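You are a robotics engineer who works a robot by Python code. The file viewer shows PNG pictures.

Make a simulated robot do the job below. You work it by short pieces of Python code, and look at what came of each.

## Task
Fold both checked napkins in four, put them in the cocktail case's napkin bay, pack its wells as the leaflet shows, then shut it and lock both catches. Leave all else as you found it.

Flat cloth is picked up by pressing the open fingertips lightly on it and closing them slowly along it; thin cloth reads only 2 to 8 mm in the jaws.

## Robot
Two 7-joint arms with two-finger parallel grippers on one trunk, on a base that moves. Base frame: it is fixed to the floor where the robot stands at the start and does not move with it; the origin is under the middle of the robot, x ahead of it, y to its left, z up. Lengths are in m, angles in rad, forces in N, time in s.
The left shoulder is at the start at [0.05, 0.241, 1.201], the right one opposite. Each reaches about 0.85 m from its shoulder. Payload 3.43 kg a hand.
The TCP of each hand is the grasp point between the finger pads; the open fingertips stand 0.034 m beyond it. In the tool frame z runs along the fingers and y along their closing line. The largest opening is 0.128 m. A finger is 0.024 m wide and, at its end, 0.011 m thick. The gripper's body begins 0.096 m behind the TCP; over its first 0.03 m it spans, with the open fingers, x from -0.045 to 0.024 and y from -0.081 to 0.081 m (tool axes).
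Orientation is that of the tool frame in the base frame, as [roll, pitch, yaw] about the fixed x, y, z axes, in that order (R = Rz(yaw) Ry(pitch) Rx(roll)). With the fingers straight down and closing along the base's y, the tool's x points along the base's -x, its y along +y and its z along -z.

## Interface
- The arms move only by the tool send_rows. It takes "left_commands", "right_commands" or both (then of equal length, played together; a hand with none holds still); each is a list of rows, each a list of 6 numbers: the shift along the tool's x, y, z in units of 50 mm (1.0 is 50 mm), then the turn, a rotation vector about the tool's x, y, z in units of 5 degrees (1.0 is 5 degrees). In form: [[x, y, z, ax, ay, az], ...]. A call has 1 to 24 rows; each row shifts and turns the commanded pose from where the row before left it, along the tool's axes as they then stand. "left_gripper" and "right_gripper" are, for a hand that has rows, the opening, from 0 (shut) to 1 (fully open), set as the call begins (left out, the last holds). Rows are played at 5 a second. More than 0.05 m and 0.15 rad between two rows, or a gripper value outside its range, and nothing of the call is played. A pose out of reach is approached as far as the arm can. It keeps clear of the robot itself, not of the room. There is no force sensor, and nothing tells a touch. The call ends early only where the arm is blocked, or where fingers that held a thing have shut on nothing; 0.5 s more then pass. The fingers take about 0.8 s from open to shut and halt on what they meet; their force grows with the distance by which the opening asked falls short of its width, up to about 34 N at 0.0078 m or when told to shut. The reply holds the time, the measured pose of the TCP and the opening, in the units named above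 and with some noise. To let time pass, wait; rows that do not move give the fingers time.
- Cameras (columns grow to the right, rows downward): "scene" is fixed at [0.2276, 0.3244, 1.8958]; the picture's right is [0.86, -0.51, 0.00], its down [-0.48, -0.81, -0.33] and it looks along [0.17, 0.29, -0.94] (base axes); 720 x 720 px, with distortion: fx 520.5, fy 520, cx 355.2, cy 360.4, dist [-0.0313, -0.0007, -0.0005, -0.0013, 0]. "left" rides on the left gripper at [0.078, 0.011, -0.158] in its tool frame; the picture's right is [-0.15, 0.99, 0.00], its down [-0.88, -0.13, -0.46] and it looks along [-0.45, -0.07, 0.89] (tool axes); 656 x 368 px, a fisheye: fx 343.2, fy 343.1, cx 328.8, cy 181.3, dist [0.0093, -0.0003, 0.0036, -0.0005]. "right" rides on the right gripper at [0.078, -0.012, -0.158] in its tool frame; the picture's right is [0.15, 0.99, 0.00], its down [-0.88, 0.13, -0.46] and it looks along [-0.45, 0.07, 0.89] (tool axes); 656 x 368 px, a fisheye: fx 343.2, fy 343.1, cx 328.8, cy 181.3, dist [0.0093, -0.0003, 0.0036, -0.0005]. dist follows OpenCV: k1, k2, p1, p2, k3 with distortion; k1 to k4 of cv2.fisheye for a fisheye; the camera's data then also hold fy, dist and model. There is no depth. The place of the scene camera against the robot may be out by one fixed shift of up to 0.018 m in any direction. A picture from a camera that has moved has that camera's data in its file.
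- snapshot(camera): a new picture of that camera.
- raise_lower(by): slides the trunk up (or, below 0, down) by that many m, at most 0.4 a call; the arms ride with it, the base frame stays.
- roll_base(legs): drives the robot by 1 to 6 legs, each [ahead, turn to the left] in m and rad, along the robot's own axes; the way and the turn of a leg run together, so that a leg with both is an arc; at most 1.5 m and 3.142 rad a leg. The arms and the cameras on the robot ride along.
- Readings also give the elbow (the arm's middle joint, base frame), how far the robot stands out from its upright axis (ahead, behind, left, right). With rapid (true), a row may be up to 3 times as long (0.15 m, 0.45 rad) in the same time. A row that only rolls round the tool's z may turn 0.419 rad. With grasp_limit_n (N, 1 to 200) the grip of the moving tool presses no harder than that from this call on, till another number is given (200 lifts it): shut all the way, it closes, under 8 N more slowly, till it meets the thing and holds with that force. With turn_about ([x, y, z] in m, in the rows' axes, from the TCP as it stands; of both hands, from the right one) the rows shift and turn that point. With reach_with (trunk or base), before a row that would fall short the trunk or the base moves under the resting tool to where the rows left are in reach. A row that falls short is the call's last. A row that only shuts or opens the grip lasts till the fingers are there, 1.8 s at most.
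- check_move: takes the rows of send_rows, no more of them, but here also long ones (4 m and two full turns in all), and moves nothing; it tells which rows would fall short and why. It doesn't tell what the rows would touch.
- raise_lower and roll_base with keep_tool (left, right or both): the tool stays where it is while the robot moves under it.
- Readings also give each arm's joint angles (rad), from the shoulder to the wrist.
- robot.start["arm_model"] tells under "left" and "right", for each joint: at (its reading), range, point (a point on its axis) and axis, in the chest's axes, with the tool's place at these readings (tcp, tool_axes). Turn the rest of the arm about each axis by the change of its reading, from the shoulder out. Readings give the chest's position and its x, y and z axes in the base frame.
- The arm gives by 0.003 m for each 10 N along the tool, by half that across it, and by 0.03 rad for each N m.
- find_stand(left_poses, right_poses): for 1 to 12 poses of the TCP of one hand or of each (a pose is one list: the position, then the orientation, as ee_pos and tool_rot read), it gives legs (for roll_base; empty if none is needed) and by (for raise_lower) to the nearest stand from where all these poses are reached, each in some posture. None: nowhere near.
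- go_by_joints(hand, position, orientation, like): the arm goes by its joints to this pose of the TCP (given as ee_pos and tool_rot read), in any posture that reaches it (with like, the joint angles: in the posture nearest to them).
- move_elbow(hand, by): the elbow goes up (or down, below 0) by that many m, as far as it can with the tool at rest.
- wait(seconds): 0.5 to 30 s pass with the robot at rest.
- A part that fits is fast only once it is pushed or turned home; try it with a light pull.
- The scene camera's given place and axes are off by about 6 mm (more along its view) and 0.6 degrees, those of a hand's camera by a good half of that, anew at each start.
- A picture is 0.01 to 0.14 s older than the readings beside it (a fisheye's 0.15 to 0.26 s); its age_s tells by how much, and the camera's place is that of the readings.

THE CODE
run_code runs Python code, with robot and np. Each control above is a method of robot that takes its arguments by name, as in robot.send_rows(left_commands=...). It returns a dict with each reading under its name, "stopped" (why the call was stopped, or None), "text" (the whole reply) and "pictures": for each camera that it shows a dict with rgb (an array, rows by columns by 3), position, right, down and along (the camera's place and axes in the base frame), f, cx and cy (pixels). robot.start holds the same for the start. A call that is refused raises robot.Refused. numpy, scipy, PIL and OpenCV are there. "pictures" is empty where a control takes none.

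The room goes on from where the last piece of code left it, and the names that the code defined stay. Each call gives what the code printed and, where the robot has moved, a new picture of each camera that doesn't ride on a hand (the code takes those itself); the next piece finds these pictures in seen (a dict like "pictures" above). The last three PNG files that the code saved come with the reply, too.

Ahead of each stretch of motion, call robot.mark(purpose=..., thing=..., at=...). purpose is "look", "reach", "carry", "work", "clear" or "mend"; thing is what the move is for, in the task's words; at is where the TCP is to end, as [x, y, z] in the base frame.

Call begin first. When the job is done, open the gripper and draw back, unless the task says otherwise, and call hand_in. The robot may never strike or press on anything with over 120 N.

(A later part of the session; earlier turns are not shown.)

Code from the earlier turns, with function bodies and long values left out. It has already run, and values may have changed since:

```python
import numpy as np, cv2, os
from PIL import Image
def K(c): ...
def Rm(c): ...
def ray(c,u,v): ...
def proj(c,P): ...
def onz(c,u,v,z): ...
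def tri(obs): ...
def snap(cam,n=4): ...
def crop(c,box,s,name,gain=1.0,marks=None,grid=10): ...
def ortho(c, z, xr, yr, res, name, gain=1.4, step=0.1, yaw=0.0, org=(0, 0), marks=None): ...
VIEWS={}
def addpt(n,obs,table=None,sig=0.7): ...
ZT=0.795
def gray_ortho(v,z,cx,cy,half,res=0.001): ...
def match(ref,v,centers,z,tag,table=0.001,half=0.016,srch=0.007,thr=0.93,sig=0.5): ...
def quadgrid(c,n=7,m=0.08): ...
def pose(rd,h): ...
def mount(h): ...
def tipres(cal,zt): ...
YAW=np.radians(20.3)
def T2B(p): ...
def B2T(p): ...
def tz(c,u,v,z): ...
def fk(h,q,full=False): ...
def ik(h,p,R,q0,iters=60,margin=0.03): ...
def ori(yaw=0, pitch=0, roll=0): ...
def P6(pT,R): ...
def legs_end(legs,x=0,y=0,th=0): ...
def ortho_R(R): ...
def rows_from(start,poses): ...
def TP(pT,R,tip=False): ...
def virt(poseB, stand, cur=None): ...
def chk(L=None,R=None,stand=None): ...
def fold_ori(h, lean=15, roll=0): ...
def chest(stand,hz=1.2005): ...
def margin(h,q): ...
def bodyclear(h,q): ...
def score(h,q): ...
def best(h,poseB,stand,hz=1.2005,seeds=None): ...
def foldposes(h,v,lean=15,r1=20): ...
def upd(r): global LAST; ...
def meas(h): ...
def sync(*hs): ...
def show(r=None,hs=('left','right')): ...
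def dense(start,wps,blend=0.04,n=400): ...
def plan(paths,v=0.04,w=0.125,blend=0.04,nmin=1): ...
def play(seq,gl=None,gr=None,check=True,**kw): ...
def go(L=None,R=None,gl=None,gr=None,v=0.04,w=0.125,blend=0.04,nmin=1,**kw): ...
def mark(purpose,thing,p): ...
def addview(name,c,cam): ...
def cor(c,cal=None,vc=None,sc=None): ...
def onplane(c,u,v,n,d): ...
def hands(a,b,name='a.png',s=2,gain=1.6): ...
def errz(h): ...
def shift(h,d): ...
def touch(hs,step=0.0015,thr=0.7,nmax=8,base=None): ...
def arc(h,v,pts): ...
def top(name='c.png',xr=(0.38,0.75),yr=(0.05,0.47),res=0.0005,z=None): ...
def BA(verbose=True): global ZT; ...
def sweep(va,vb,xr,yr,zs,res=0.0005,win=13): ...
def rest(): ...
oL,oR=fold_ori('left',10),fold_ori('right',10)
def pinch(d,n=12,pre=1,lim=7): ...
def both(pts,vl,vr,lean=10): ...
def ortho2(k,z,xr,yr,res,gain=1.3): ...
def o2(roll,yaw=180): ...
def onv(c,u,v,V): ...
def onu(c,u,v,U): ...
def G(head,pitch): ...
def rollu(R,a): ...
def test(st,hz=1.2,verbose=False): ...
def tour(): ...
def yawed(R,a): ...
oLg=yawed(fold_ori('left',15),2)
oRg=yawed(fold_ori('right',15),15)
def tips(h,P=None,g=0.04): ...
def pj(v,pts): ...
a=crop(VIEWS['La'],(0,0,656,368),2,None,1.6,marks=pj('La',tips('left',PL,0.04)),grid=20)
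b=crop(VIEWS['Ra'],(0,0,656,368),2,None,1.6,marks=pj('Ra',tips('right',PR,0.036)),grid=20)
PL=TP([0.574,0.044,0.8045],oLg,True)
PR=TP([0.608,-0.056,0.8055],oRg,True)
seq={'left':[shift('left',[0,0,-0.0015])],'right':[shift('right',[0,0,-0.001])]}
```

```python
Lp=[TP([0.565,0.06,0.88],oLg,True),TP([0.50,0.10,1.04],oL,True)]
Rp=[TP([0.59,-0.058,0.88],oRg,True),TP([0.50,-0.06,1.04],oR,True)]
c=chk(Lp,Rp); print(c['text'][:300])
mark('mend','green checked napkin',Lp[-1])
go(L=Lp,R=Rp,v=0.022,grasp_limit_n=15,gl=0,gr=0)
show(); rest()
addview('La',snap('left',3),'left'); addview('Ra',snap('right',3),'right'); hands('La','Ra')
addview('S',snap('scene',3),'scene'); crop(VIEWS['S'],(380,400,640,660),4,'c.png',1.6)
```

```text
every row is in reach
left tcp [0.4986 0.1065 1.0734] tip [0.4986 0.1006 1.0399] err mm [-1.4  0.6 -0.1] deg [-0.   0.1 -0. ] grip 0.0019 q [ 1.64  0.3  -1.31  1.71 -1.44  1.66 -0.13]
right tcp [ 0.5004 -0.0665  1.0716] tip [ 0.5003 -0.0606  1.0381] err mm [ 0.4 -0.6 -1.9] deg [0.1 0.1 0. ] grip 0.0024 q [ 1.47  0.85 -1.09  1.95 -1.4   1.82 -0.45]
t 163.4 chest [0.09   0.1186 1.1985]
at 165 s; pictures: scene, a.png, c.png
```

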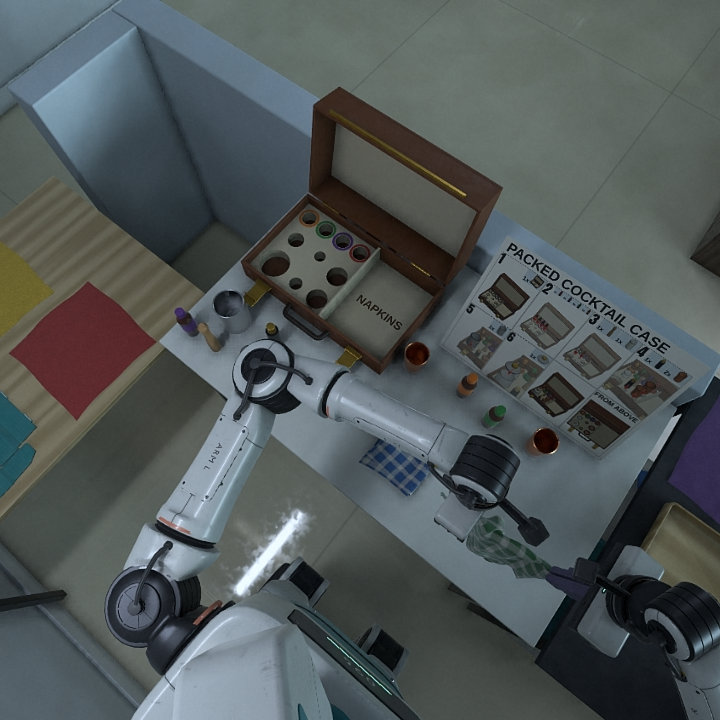

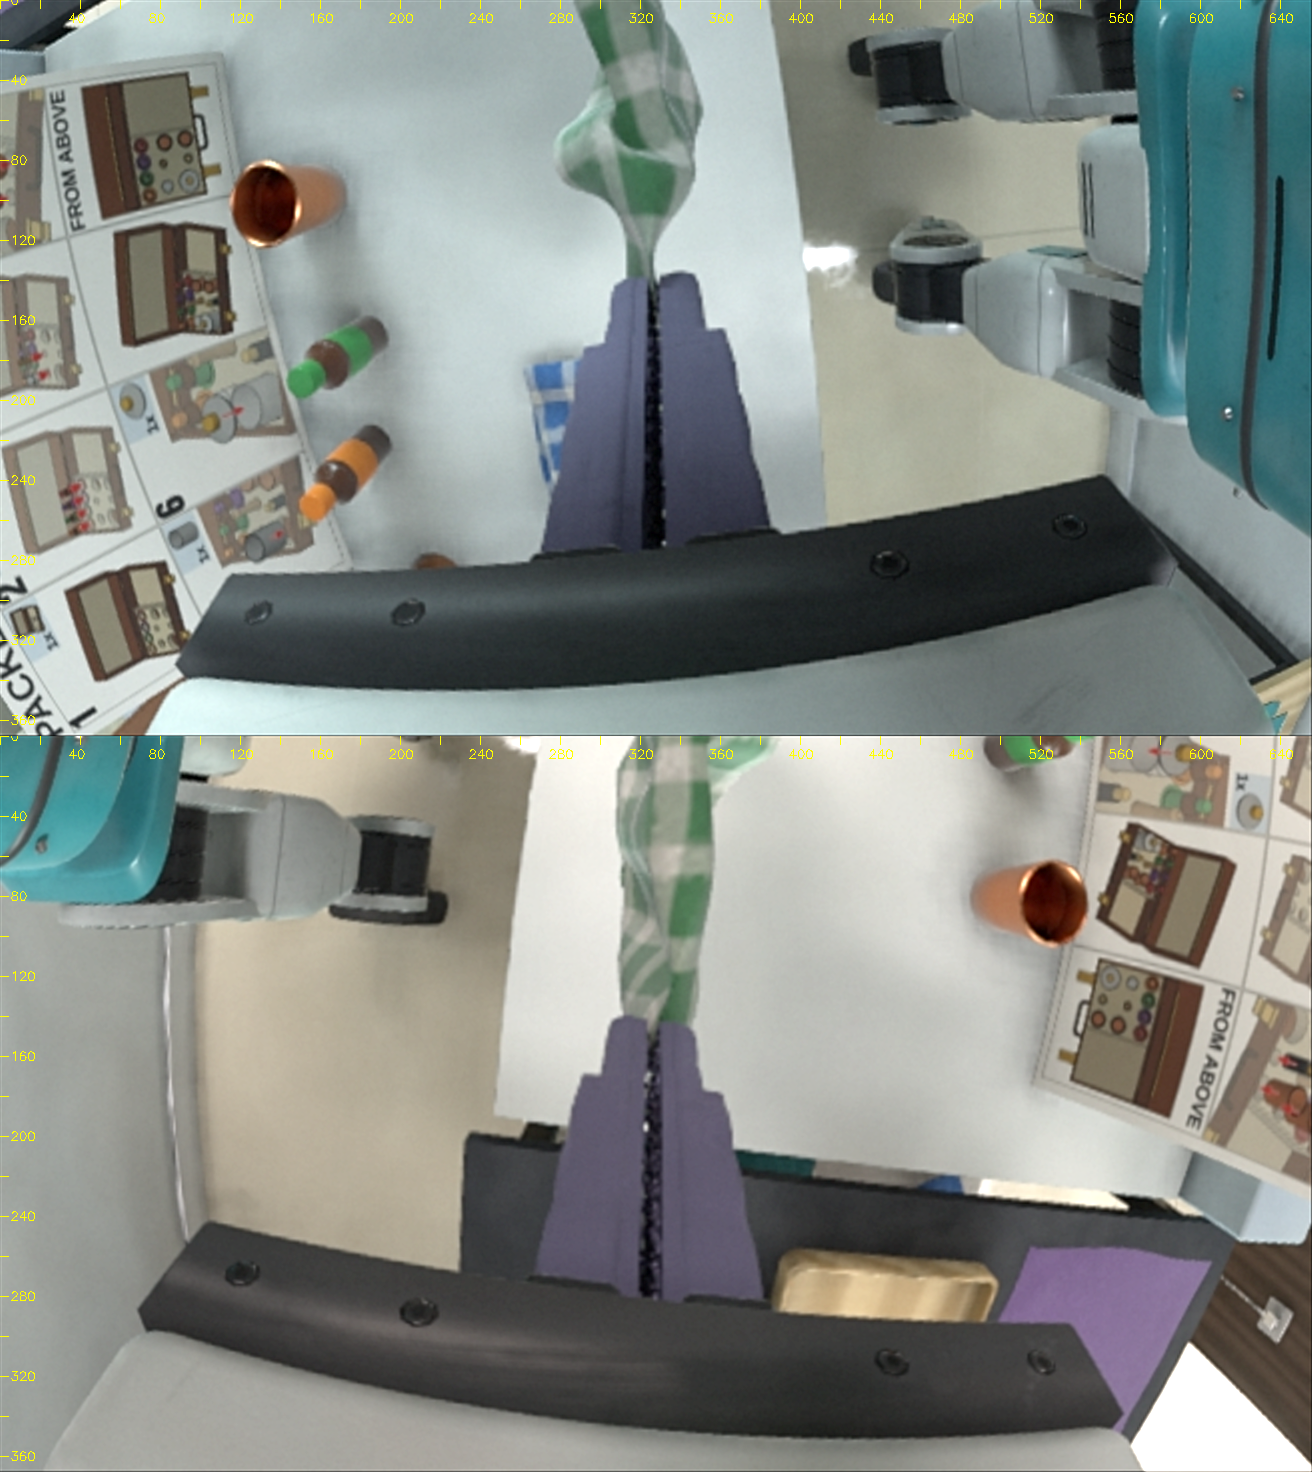

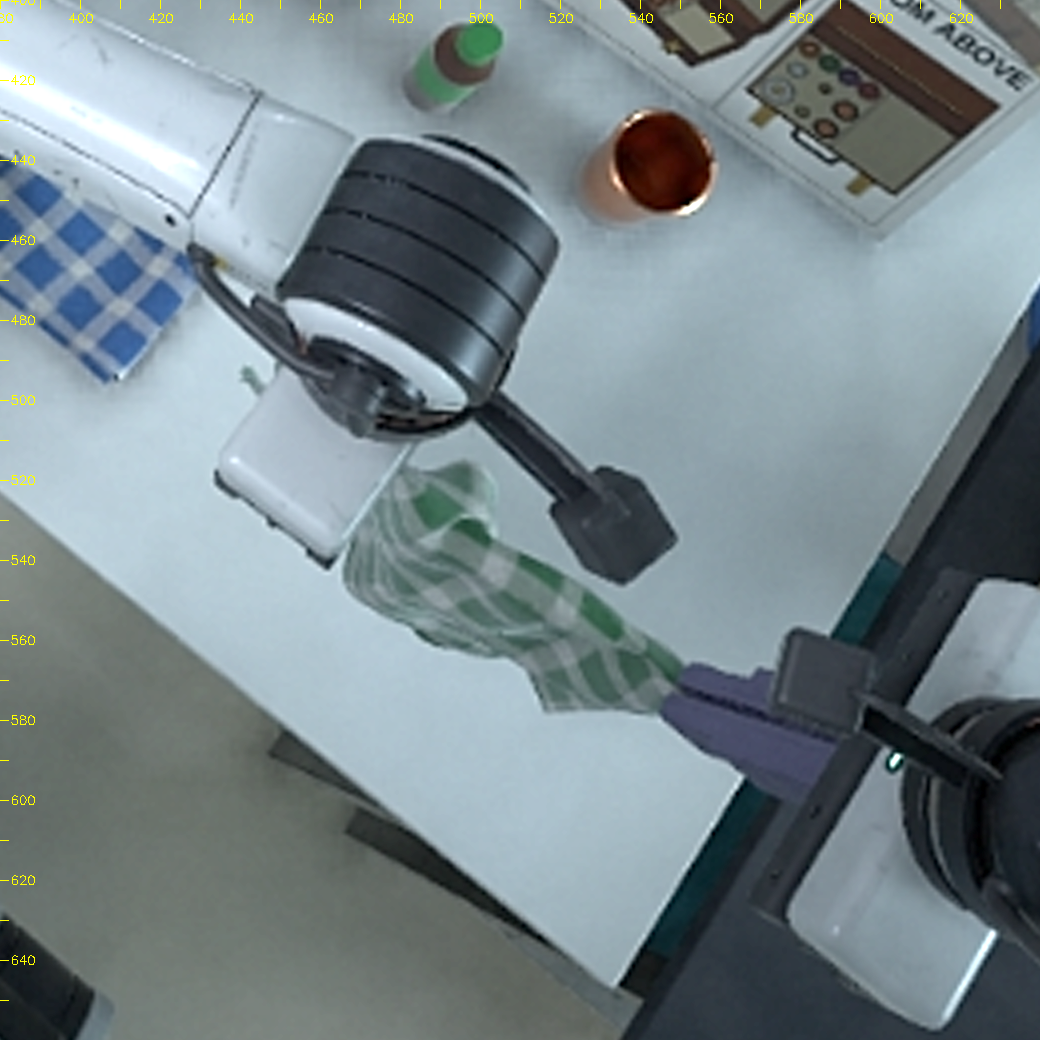

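```python
Lp=[TP([0.45,0.112,1.035],oL,True)]
Rp=[TP([0.45,-0.068,1.037],oR,True)]
mark('mend','green checked napkin',Lp[-1])
go(L=Lp,R=Rp,v=0.015)
show(); rest()
addview('La',snap('left',3),'left'); addview('Ra',snap('right',3),'right'); hands('La','Ra')
addview('S',snap('scene',3),'scene'); crop(VIEWS['S'],(380,440,600,660),5,'c.png',1.6)
```

```text
left tcp [0.4486 0.1179 1.0681] tip [0.4485 0.1119 1.0346] err mm [-1.4 -0.  -0.4] deg [-0.2  0.1 -0.1] grip 0.0019 q [ 1.61  0.35 -1.28  1.92 -1.43  1.66  0.03]
right tcp [ 0.4503 -0.0741  1.0684] tip [ 0.4502 -0.068   1.035 ] err mm [ 0.3 -0.2 -2.1] deg [0.4 0.1 0.1] grip 0.0024 q [ 1.45  0.96 -1.07  2.14 -1.33  1.78 -0.36]
t 166.5 chest [0.0901 0.1187 1.2   ]
at 168 s; pictures: scene, a.png, c.png
```

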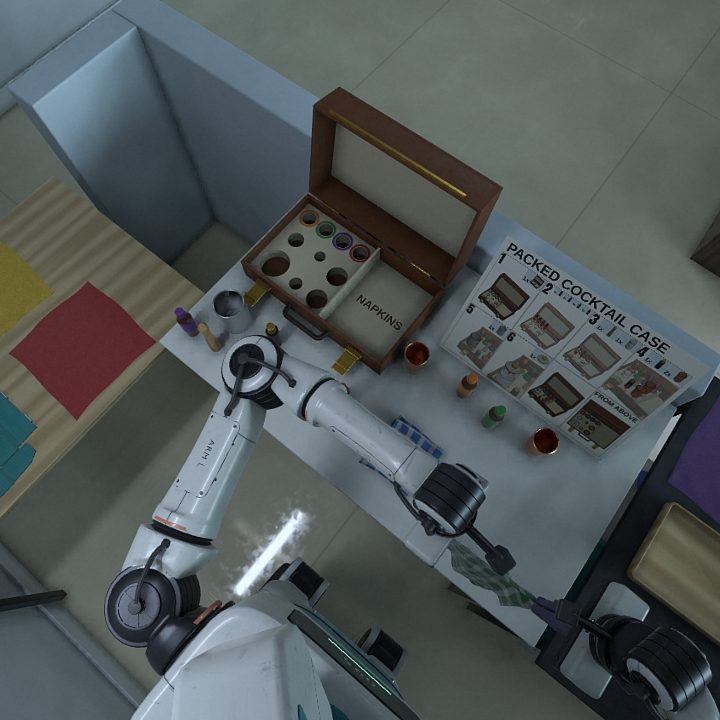

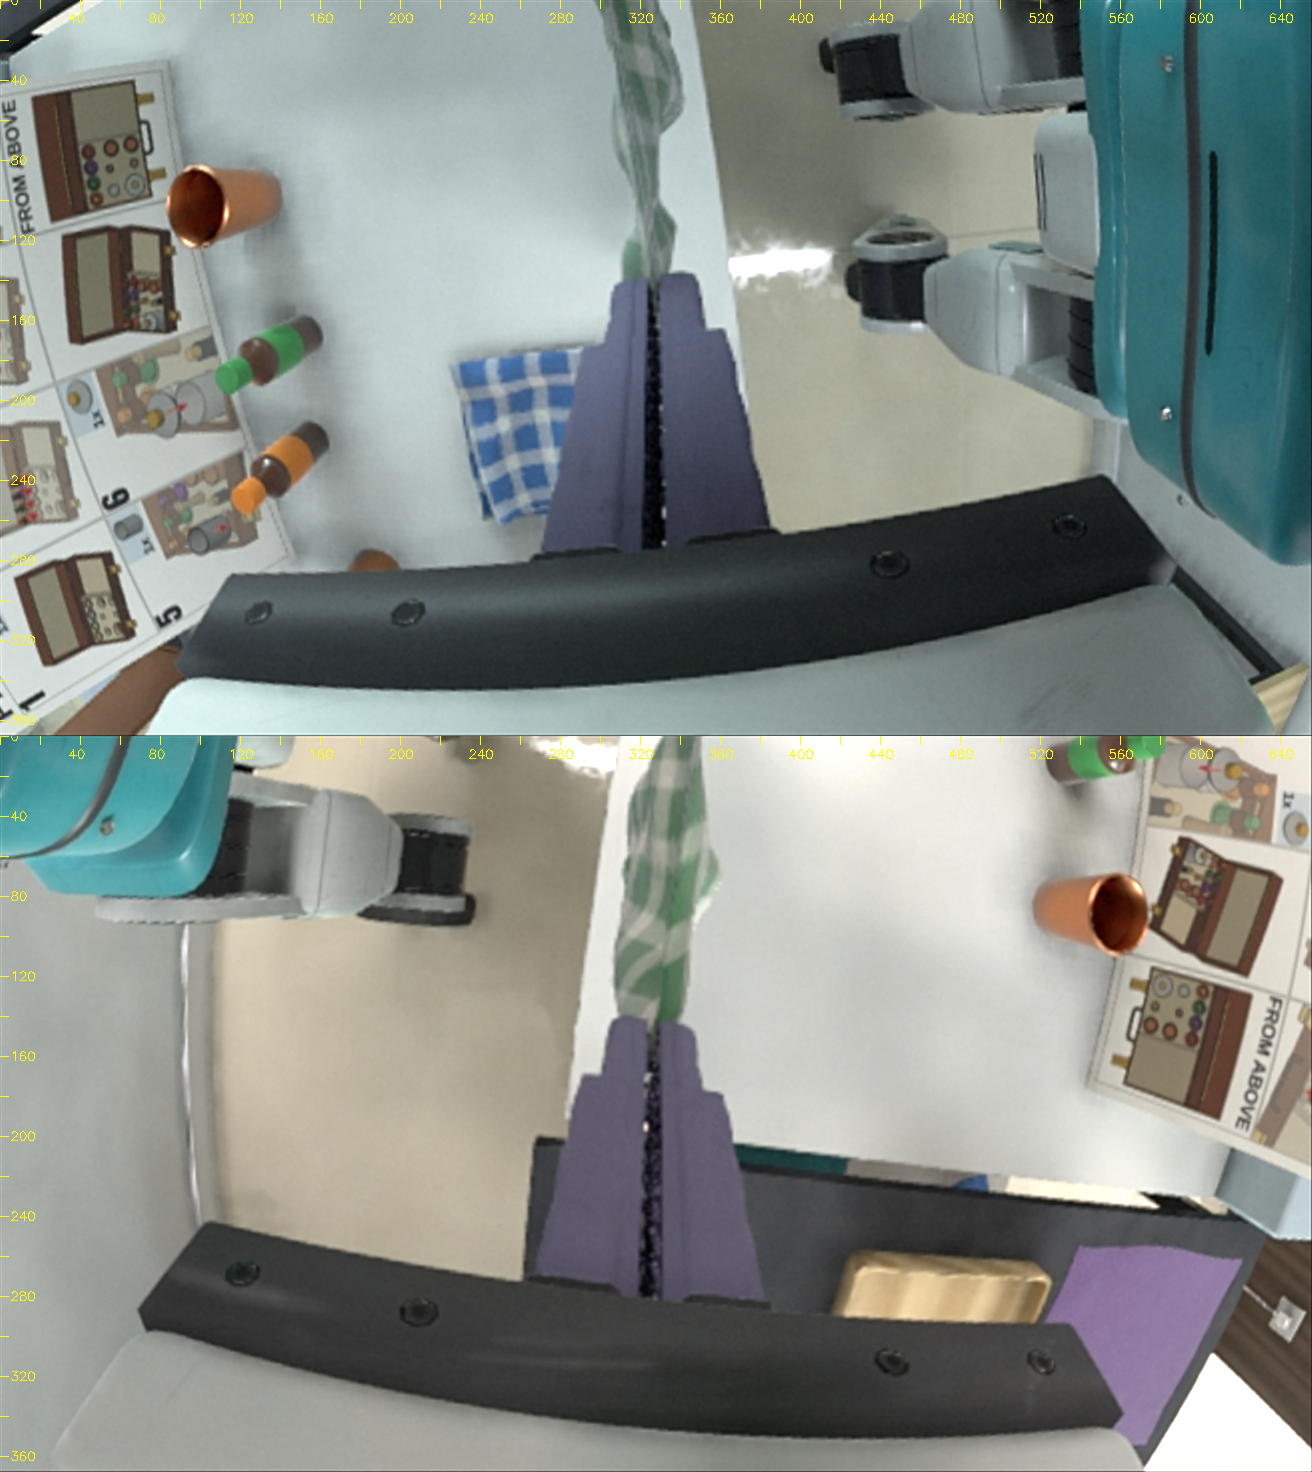

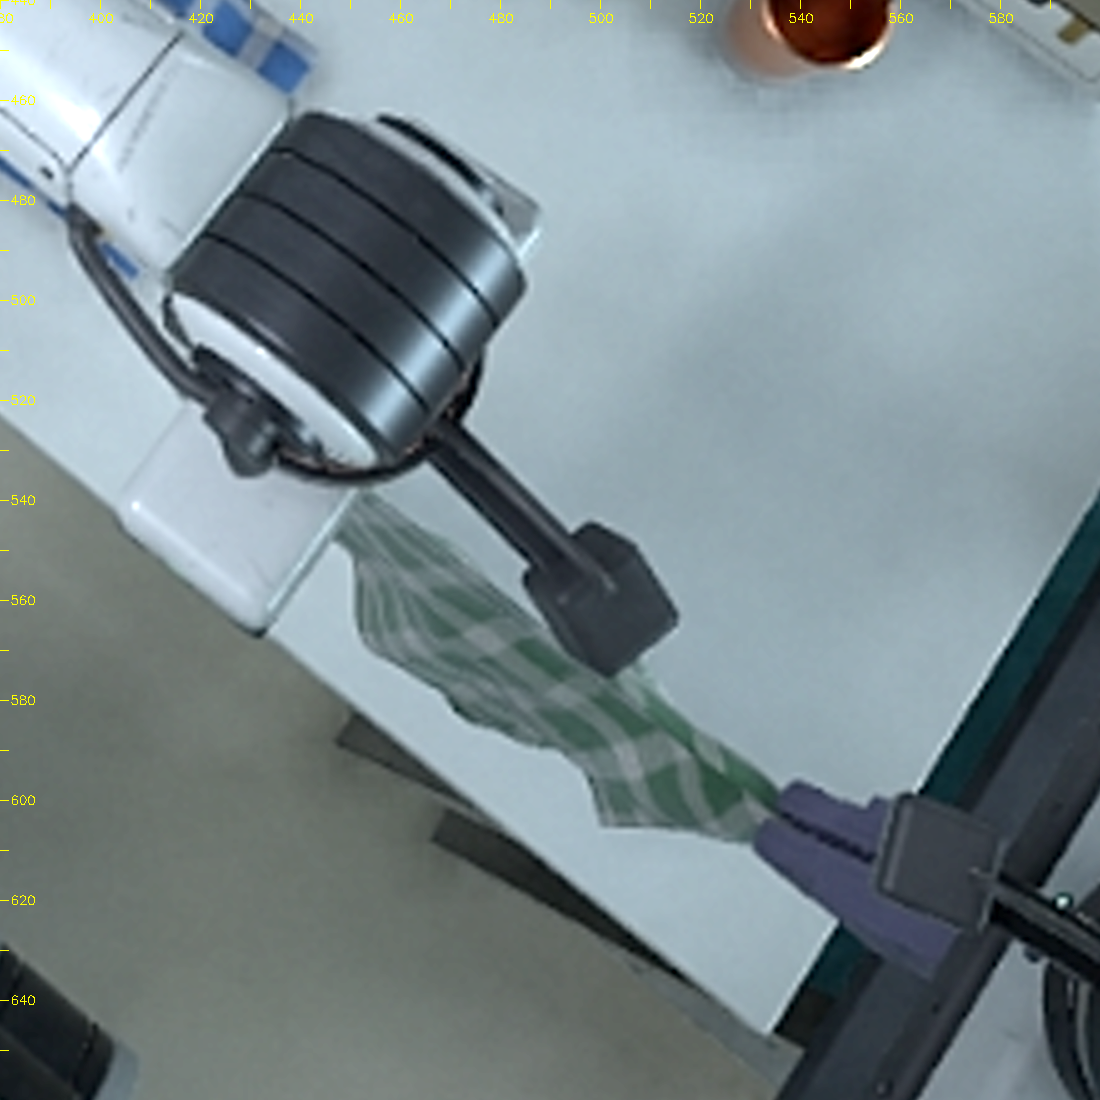

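```python
Lp,Rp=both([(0.445,1.012),(0.46,0.988),(0.575,0.885)],0.112,-0.068)
Rp=[(p+np.array([0,0,0.002]),R) for p,R in Rp]
mark('mend','green checked napkin',Lp[-1])
go(L=Lp,R=Rp,v=0.018,blend=0.015)
show(); rest()
addview('La',snap('left',3),'left'); addview('Ra',snap('right',3),'right'); hands('La','Ra')
top('c.png',(0.38,0.80),(-0.18,0.36),0.0006)
```

```text
left tcp [0.5728 0.1178 0.9189] tip [0.5727 0.1118 0.8854] err mm [-2.2 -0.1  0.4] deg [-0.2  0.2 -0.1] grip 0.0019 q [ 1.38  0.29 -1.47  1.47 -1.68  1.44 -0.41]
right tcp [ 0.5751 -0.074   0.9186] tip [ 0.5751 -0.0679  0.8852] err mm [ 0.1 -0.1 -1.9] deg [0.4 0.1 0. ] grip 0.0024 q [ 1.22  0.78 -1.24  1.67 -1.69  1.54 -0.73]
t 171.2 chest [0.09   0.1188 1.2   ]
at 172 s; pictures: scene, a.png, c.png
```

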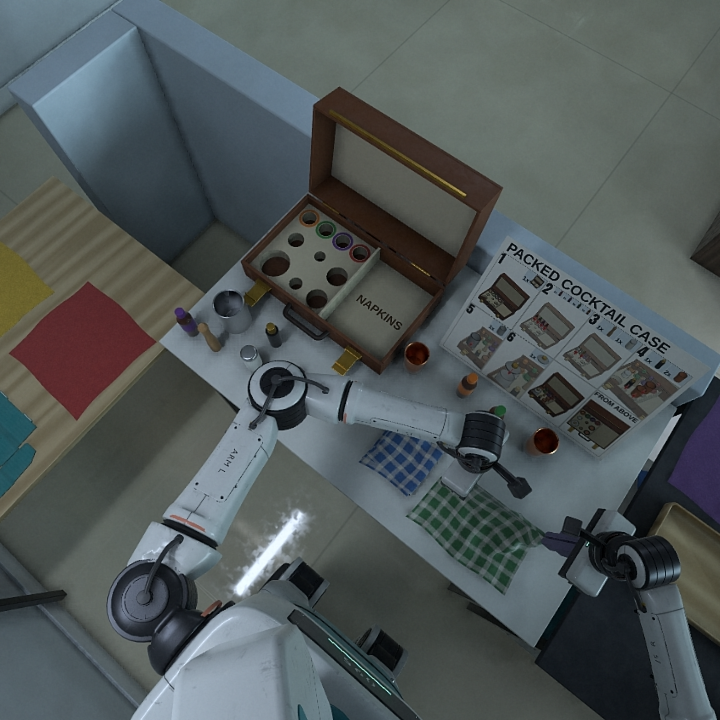

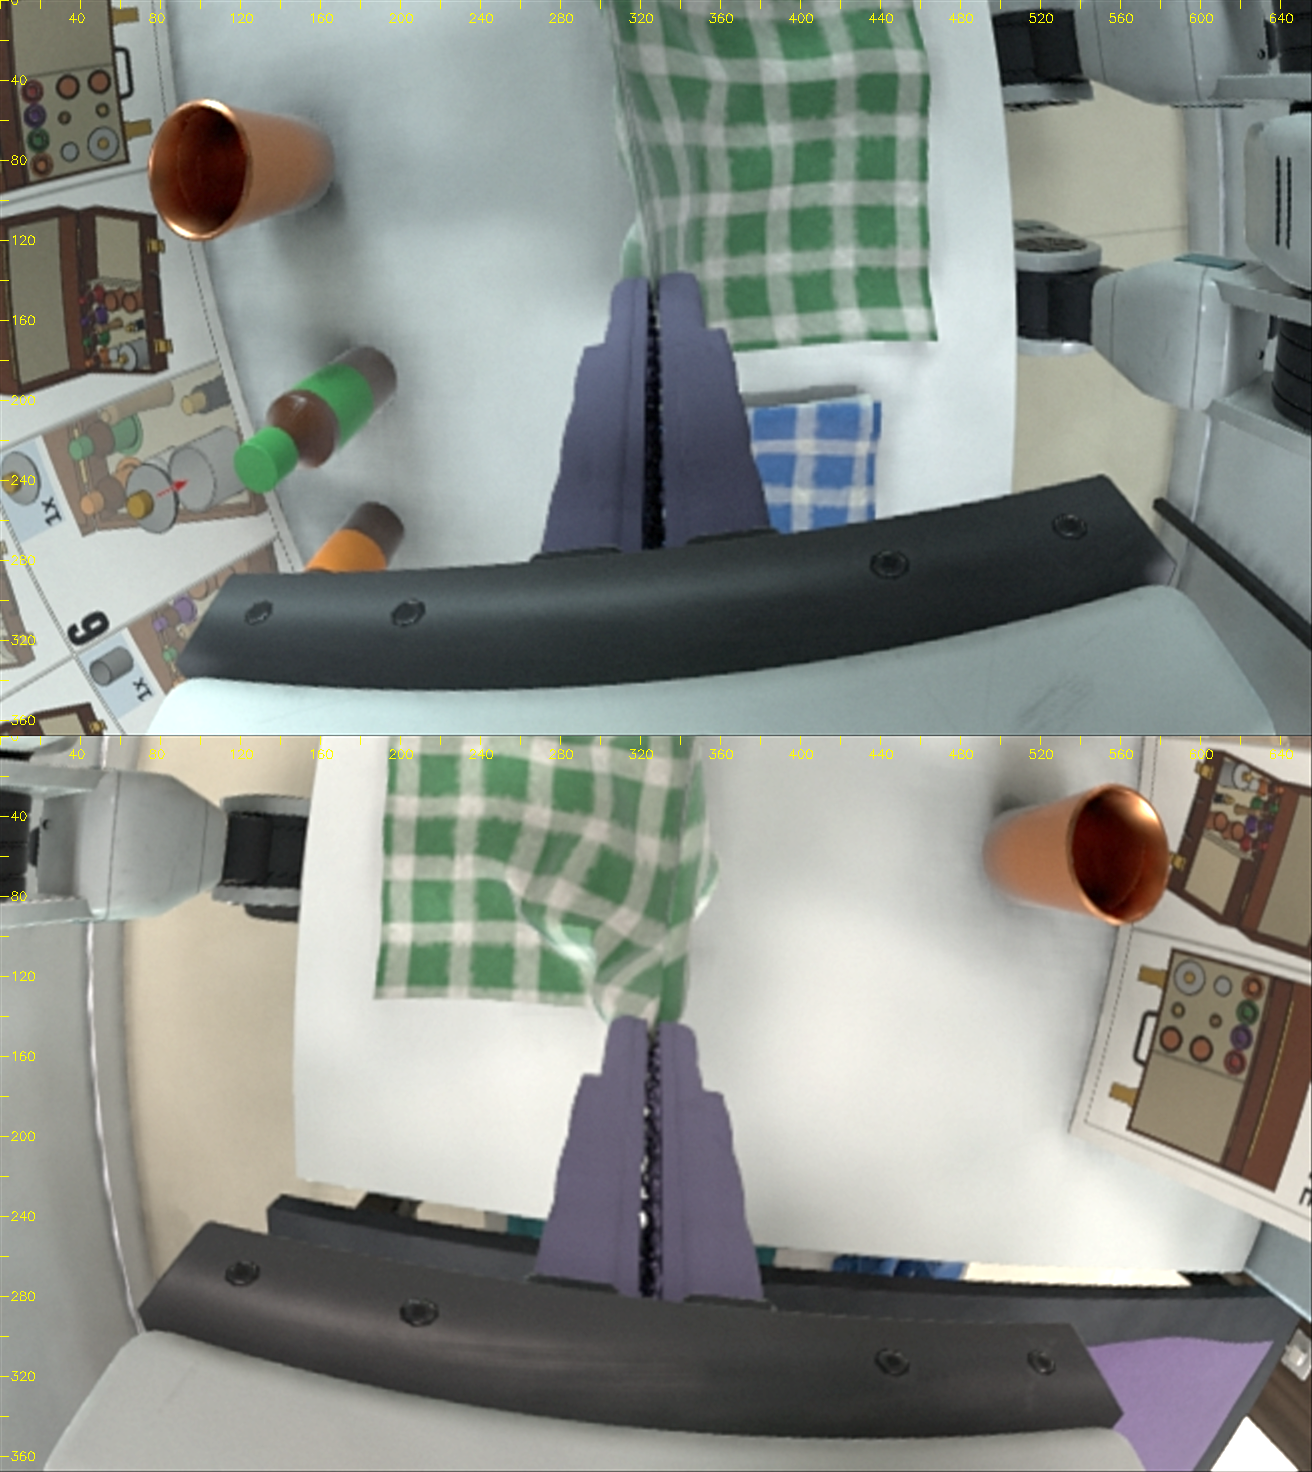

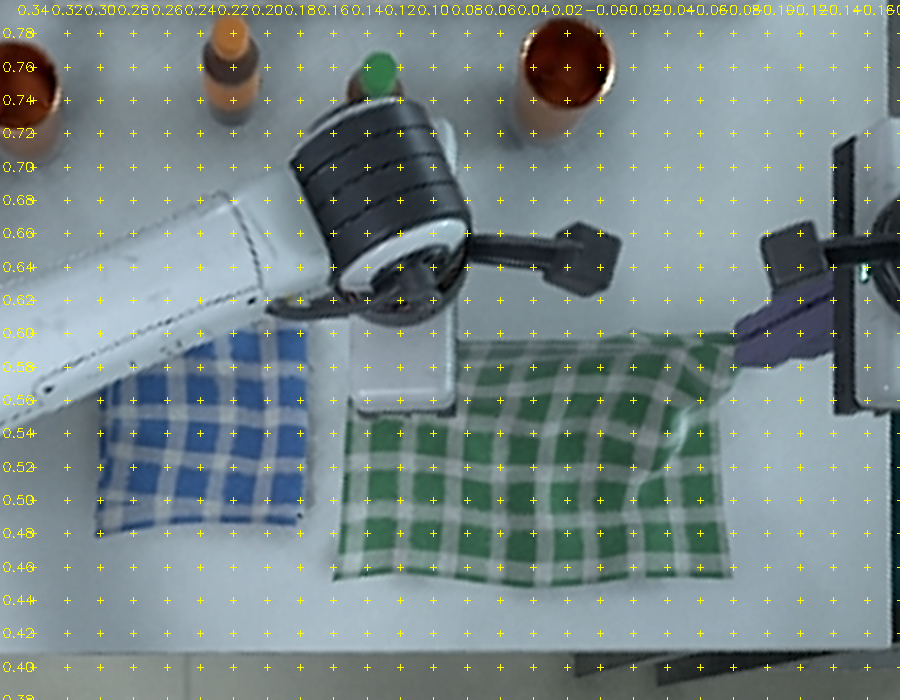

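```python
Lp,Rp=both([(0.622,0.845),(0.640,0.825),(0.642,0.807)],0.112,-0.068)
Rp=[(p+np.array([0,0,0.001]),R) for p,R in Rp]
mark('mend','green checked napkin',Lp[-1])
go(L=Lp,R=Rp,v=0.015,blend=0.01)
# let go while stroking on a little, rise, come back over the middle line
seq={h:[shift(h,[0.002*(i+1),0,0]) for i in range(4)] for h in('left','right')}
play(seq,gl=0.04,gr=0.04,check=False)
Lp,Rp=both([(0.650,0.85),(0.578,0.885)],0.125,-0.052)
mark('reach','green checked napkin',Lp[-1])
go(L=Lp,R=Rp,v=0.025,blend=0.02)
show(); rest()
addview('La',snap('left',3),'left'); addview('Ra',snap('right',3),'right'); hands('La','Ra')
top('c.png',(0.38,0.80),(-0.18,0.36),0.0006)
```

```text
left tcp [0.576  0.132  0.9186] tip [0.5761 0.1261 0.8851] err mm [-2.   1.1  0.1] deg [-0.  -0.3 -0. ] grip 0.0401 q [ 1.39  0.32 -1.47  1.49 -1.68  1.44 -0.42]
right tcp [ 0.5776 -0.0588  0.9165] tip [ 0.5775 -0.0529  0.883 ] err mm [-0.4 -0.9 -2. ] deg [-0.   0.1  0. ] grip 0.0403 q [ 1.22  0.73 -1.25  1.66 -1.71  1.54 -0.7 ]
t 177.0 chest [0.0902 0.1187 1.2   ]
at 177 s; pictures: scene, a.png, c.png
```

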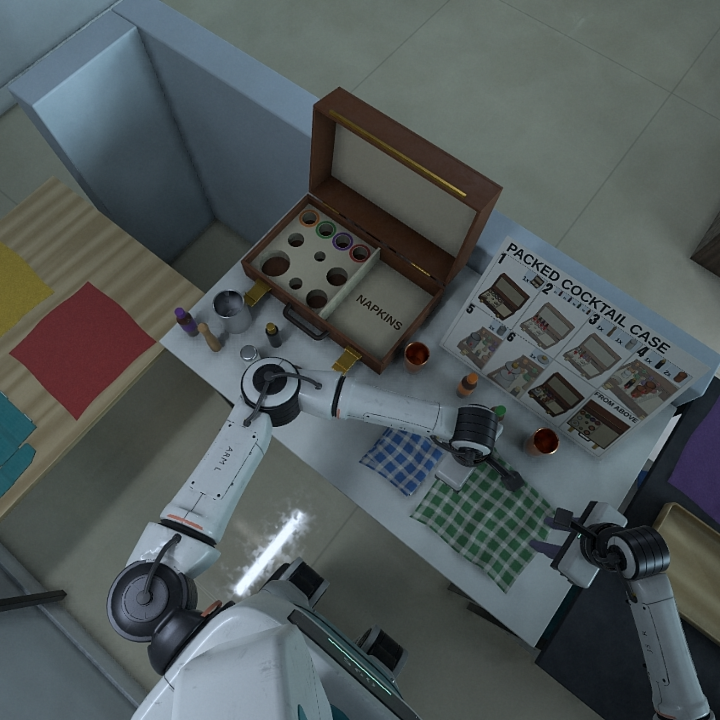

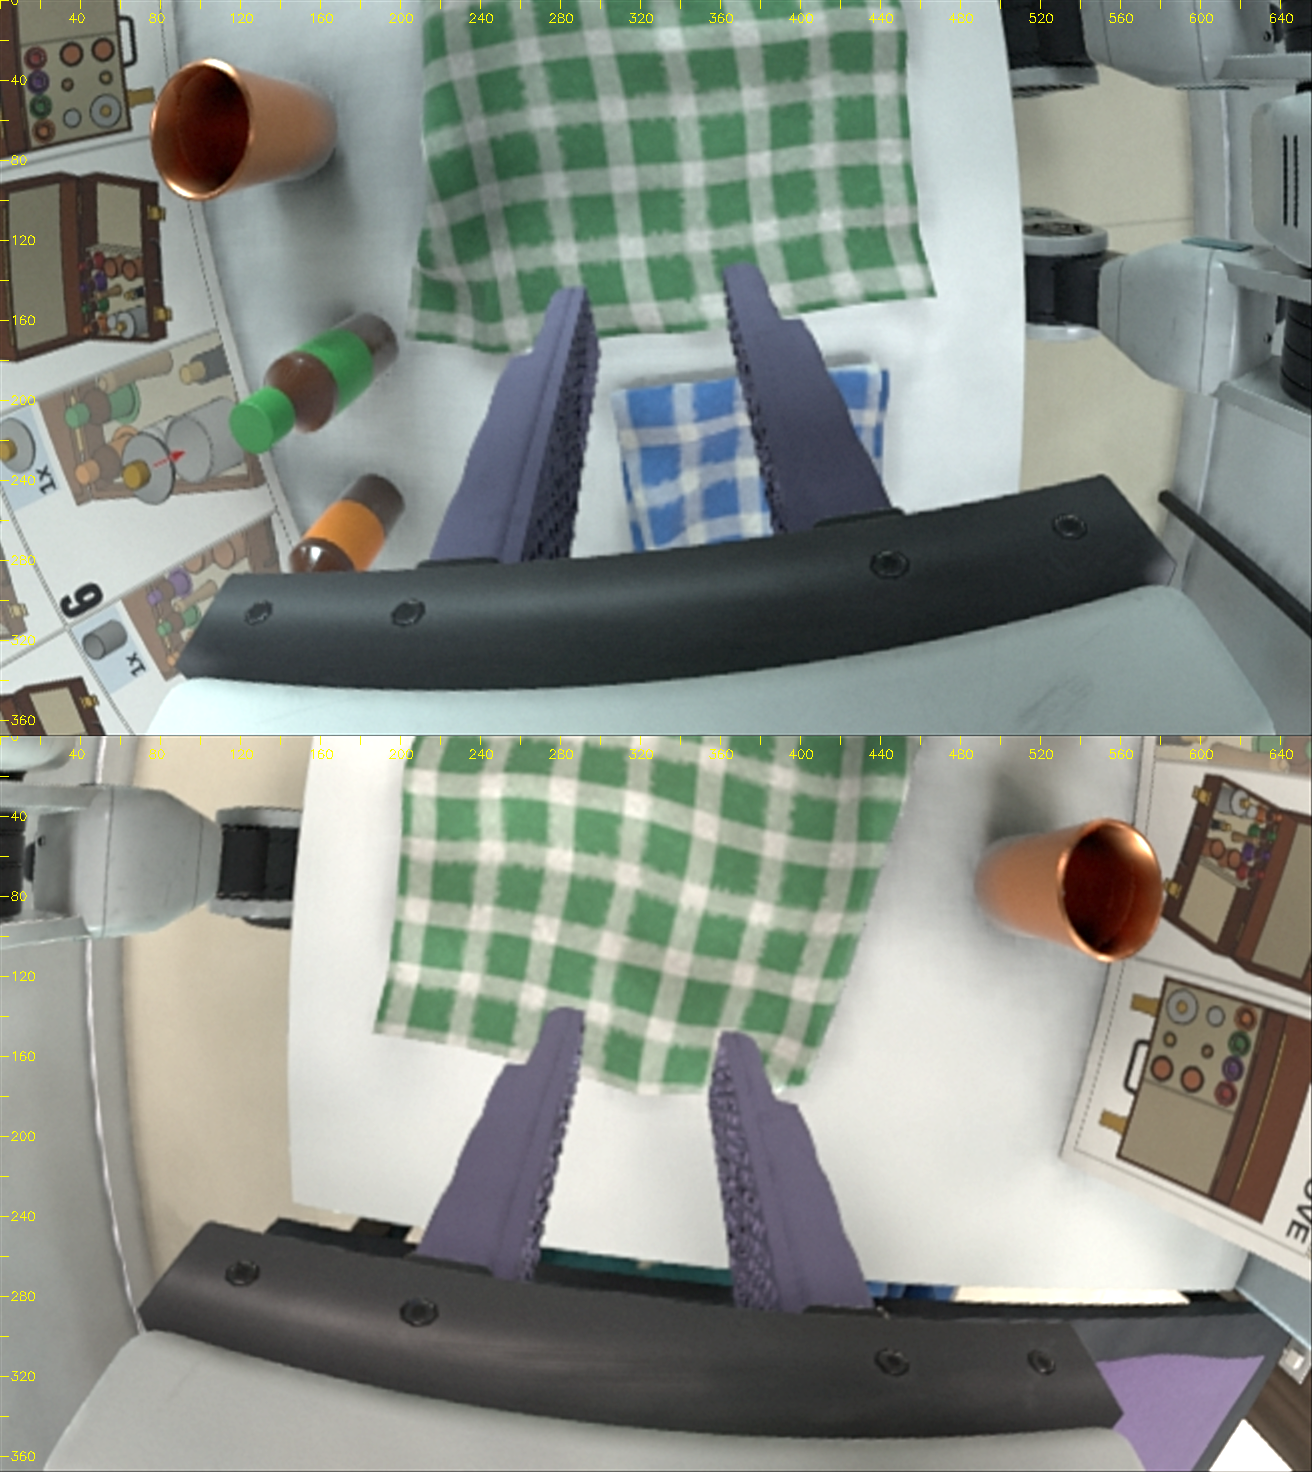

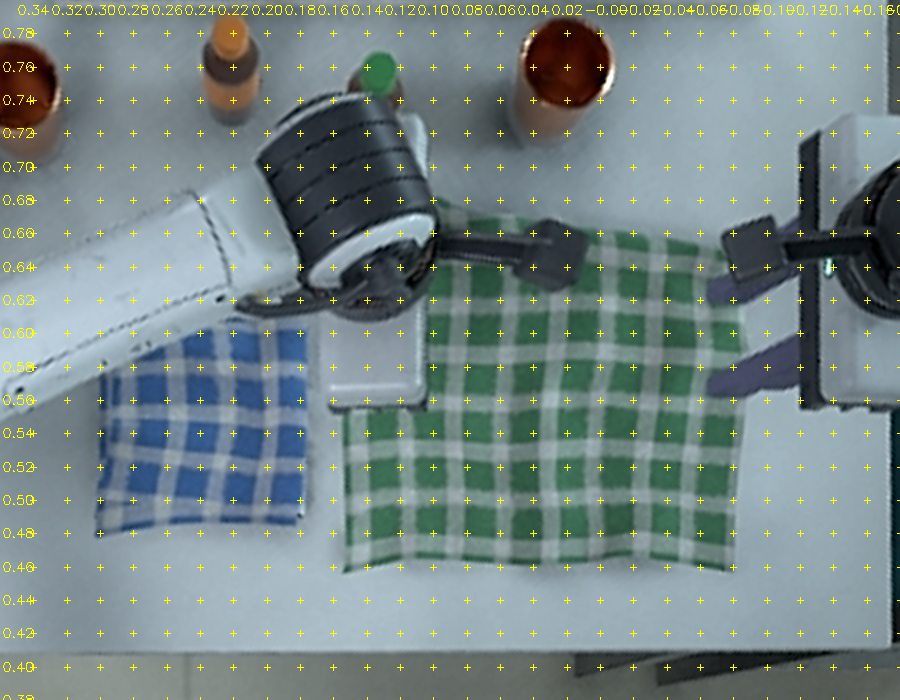

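```python
a=ortho2('La',ZT+0.002,(0.43,0.73),(-0.11,0.19),0.0004)
b=ortho2('Ra',ZT+0.002,(0.43,0.73),(-0.11,0.19),0.0004)
Image.fromarray(np.hstack([a,b])).save('a.png')
ortho(cor('S0'),ZT+0.003,(0.38,0.80),(-0.18,0.46),0.0006,'b.png',yaw=YAW,step=0.02)
```

```text
at 177 s; pictures: a.png, b.png
```

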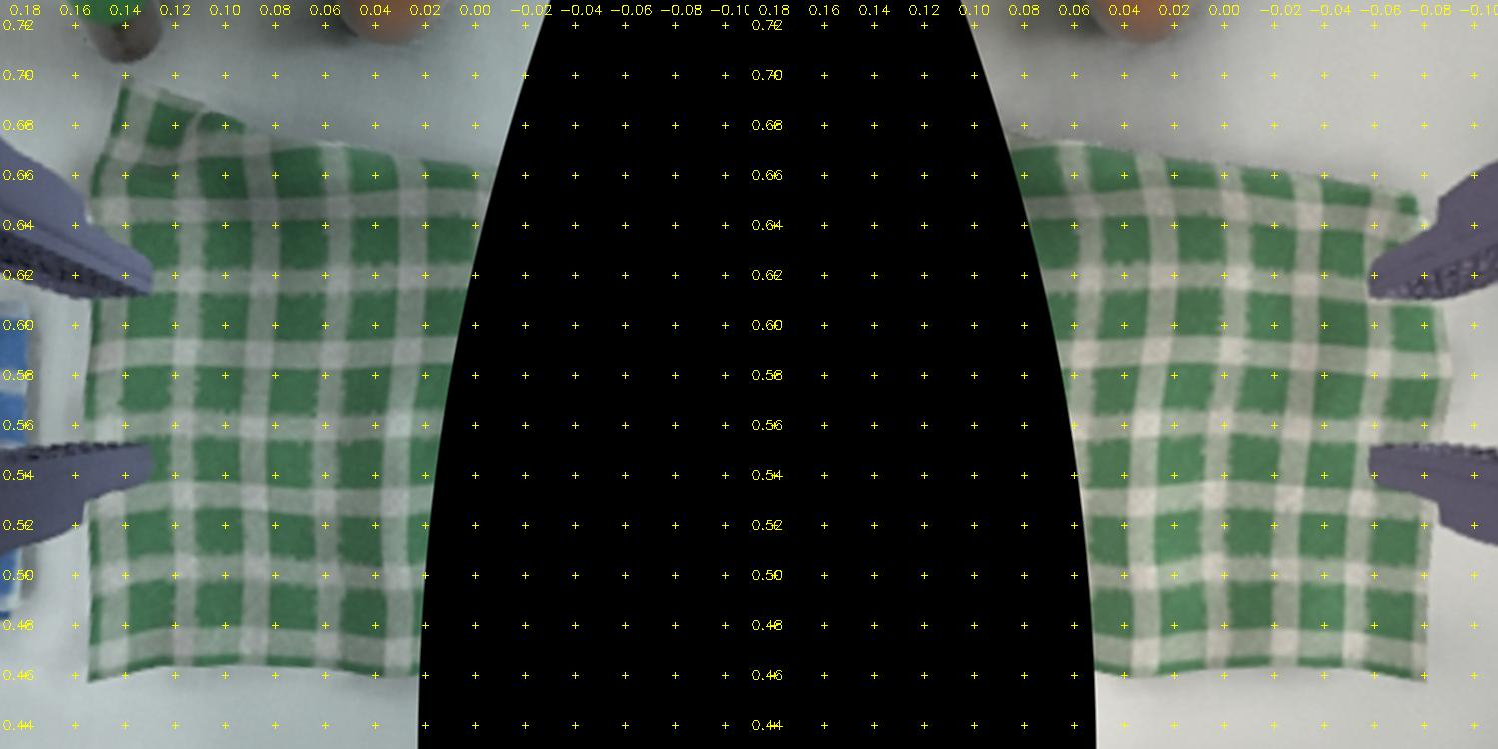

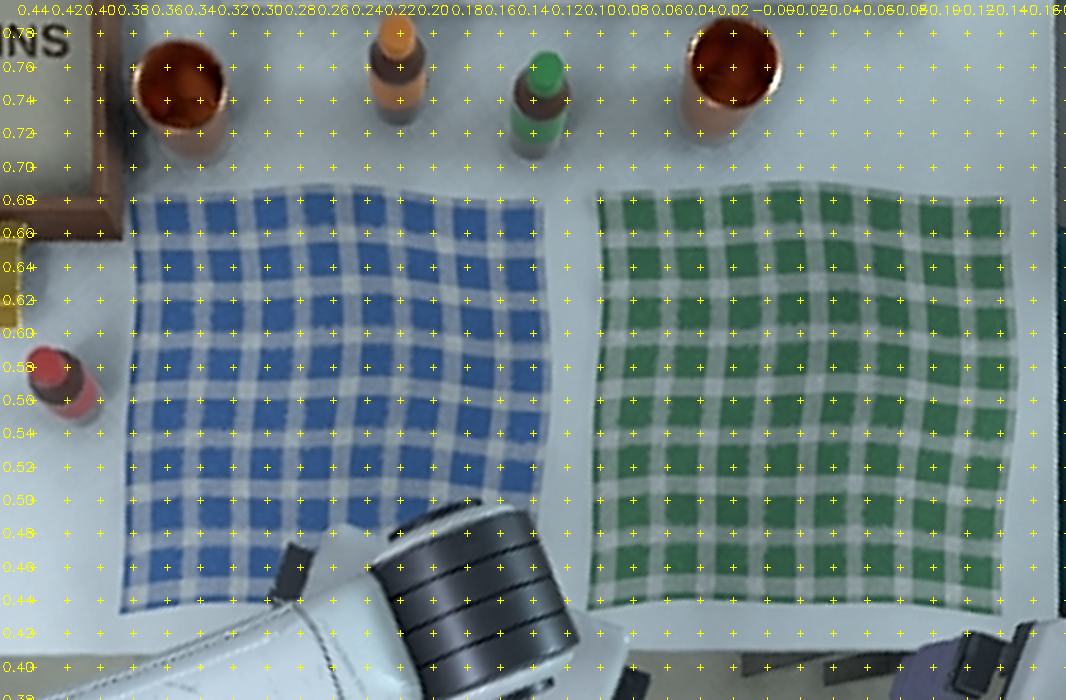

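```python
VL,VR=0.1238,-0.0588
PL=TP([0.584,VL,0.8015],oL,True); PR=TP([0.5815,VR,0.802],oR,True)
mark('reach','green checked napkin',PL)
go(L=[TP([0.584,VL,0.82],oL,True),PL],R=[TP([0.5815,VR,0.82],oR,True),PR],v=0.016,blend=0.01)
show(); print(errz('left'),errz('right'))
if 0.5<errz('left')<3 and 0<errz('right')<3:
    pinch({'left':[0,0,0.0003],'right':[0,0,0.0003]},n=14,pre=1,lim=7)
    show()
rest()
addview('La',snap('left',3),'left'); addview('Ra',snap('right',3),'right'); hands('La','Ra')
```

```text
left tcp [0.5821 0.1305 0.8364] tip [0.5823 0.1246 0.8029] err mm [-1.9  0.8  1.4] deg [-0.  -0.2 -0.1] grip 0.0401 q [ 1.26  0.28 -1.54  1.37 -1.77  1.3  -0.49]
right tcp [ 0.5812 -0.0653  0.837 ] tip [ 0.5812 -0.0594  0.8035] err mm [-0.3 -0.6  1.5] deg [-0.  0.  0.] grip 0.0403 q [ 1.1   0.71 -1.31  1.56 -1.8   1.39 -0.77]
t 179.4 chest [0.0894 0.1188 1.2002]
1.4165363975849887 1.5165363975848667
left tcp [0.5821 0.1309 0.8364] tip [0.5822 0.1249 0.8029] err mm [-1.9  1.2  1.1] deg [-0.1 -0.3 -0.1] grip 0.0019 q [ 1.26  0.29 -1.54  1.38 -1.77  1.3  -0.49]
right tcp [ 0.5816 -0.0646  0.8371] tip [ 0.5816 -0.0587  0.8036] err mm [0.1 0.1 1.3] deg [ 0.  -0.1  0.3] grip 0.0022 q [ 1.1   0.71 -1.31  1.56 -1.8   1.39 -0.78]
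t 185.4 chest [0.0895 0.1188 1.2   ]
at 186 s; pictures: scene, a.png
```

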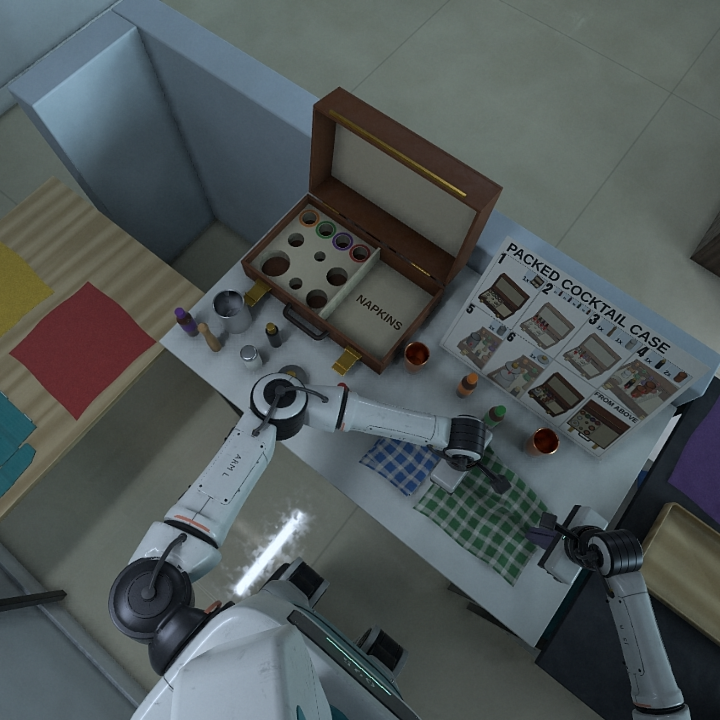

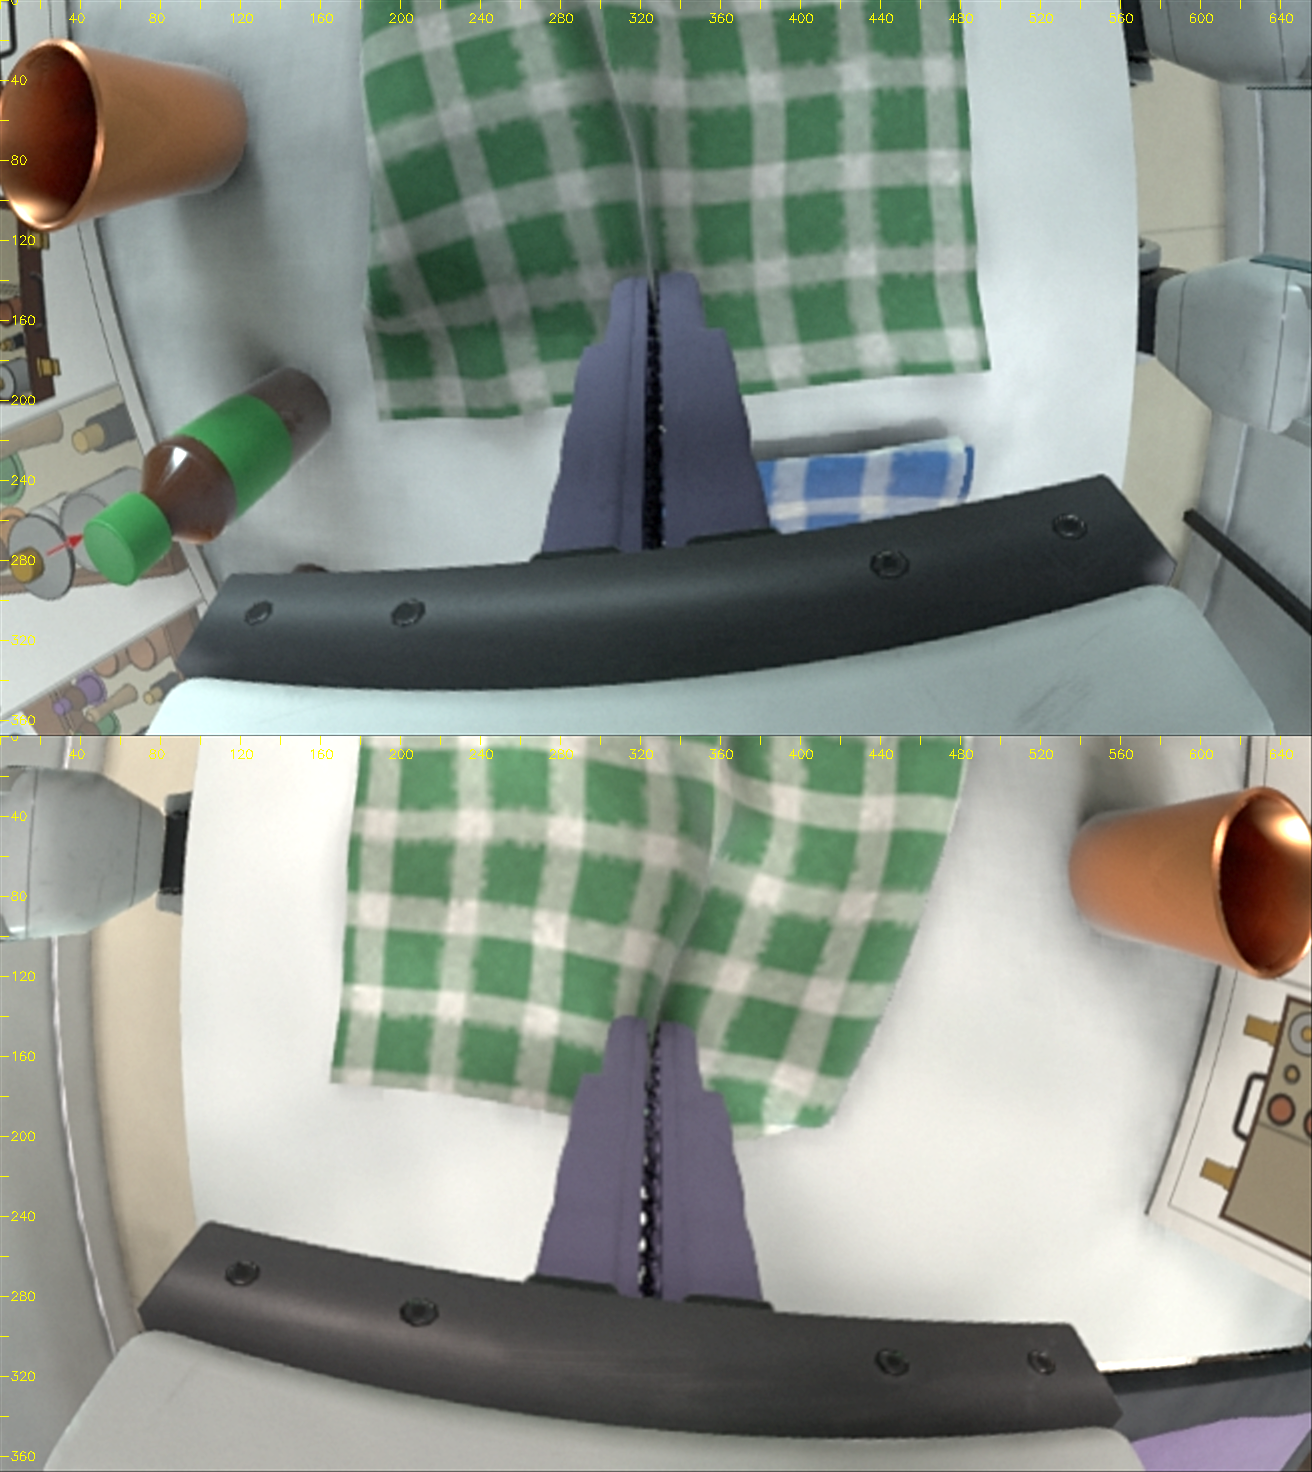

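```python
Lp,Rp=both([(0.575,0.84),(0.525,0.908),(0.48,0.938)],VL,VR)
mark('work','green checked napkin',Lp[-1])
go(L=Lp,R=Rp,v=0.018,blend=0.02,grasp_limit_n=15,gl=0,gr=0)
show(); rest()
addview('La',snap('left',3),'left'); addview('Ra',snap('right',3),'right'); hands('La','Ra')
addview('S',snap('scene',3),'scene'); crop(VIEWS['S'],(380,440,600,660),5,'c.png',1.6)
```

```text
left tcp [0.4786 0.131  0.9714] tip [0.4784 0.125  0.9379] err mm [-1.4  1.3 -0.1] deg [-0.1  0.2 -0.1] grip 0.0019 q [ 1.44  0.42 -1.42  1.9  -1.63  1.53 -0.1 ]
right tcp [ 0.4803 -0.066   0.9692] tip [ 0.4803 -0.0602  0.9357] err mm [ 0.3 -1.3 -2.3] deg [-0.1 -0.   0.3] grip 0.0022 q [ 1.26  0.94 -1.2   2.09 -1.59  1.61 -0.46]
t 188.8 chest [0.0902 0.1187 1.1997]
at 190 s; pictures: scene, a.png, c.png
```

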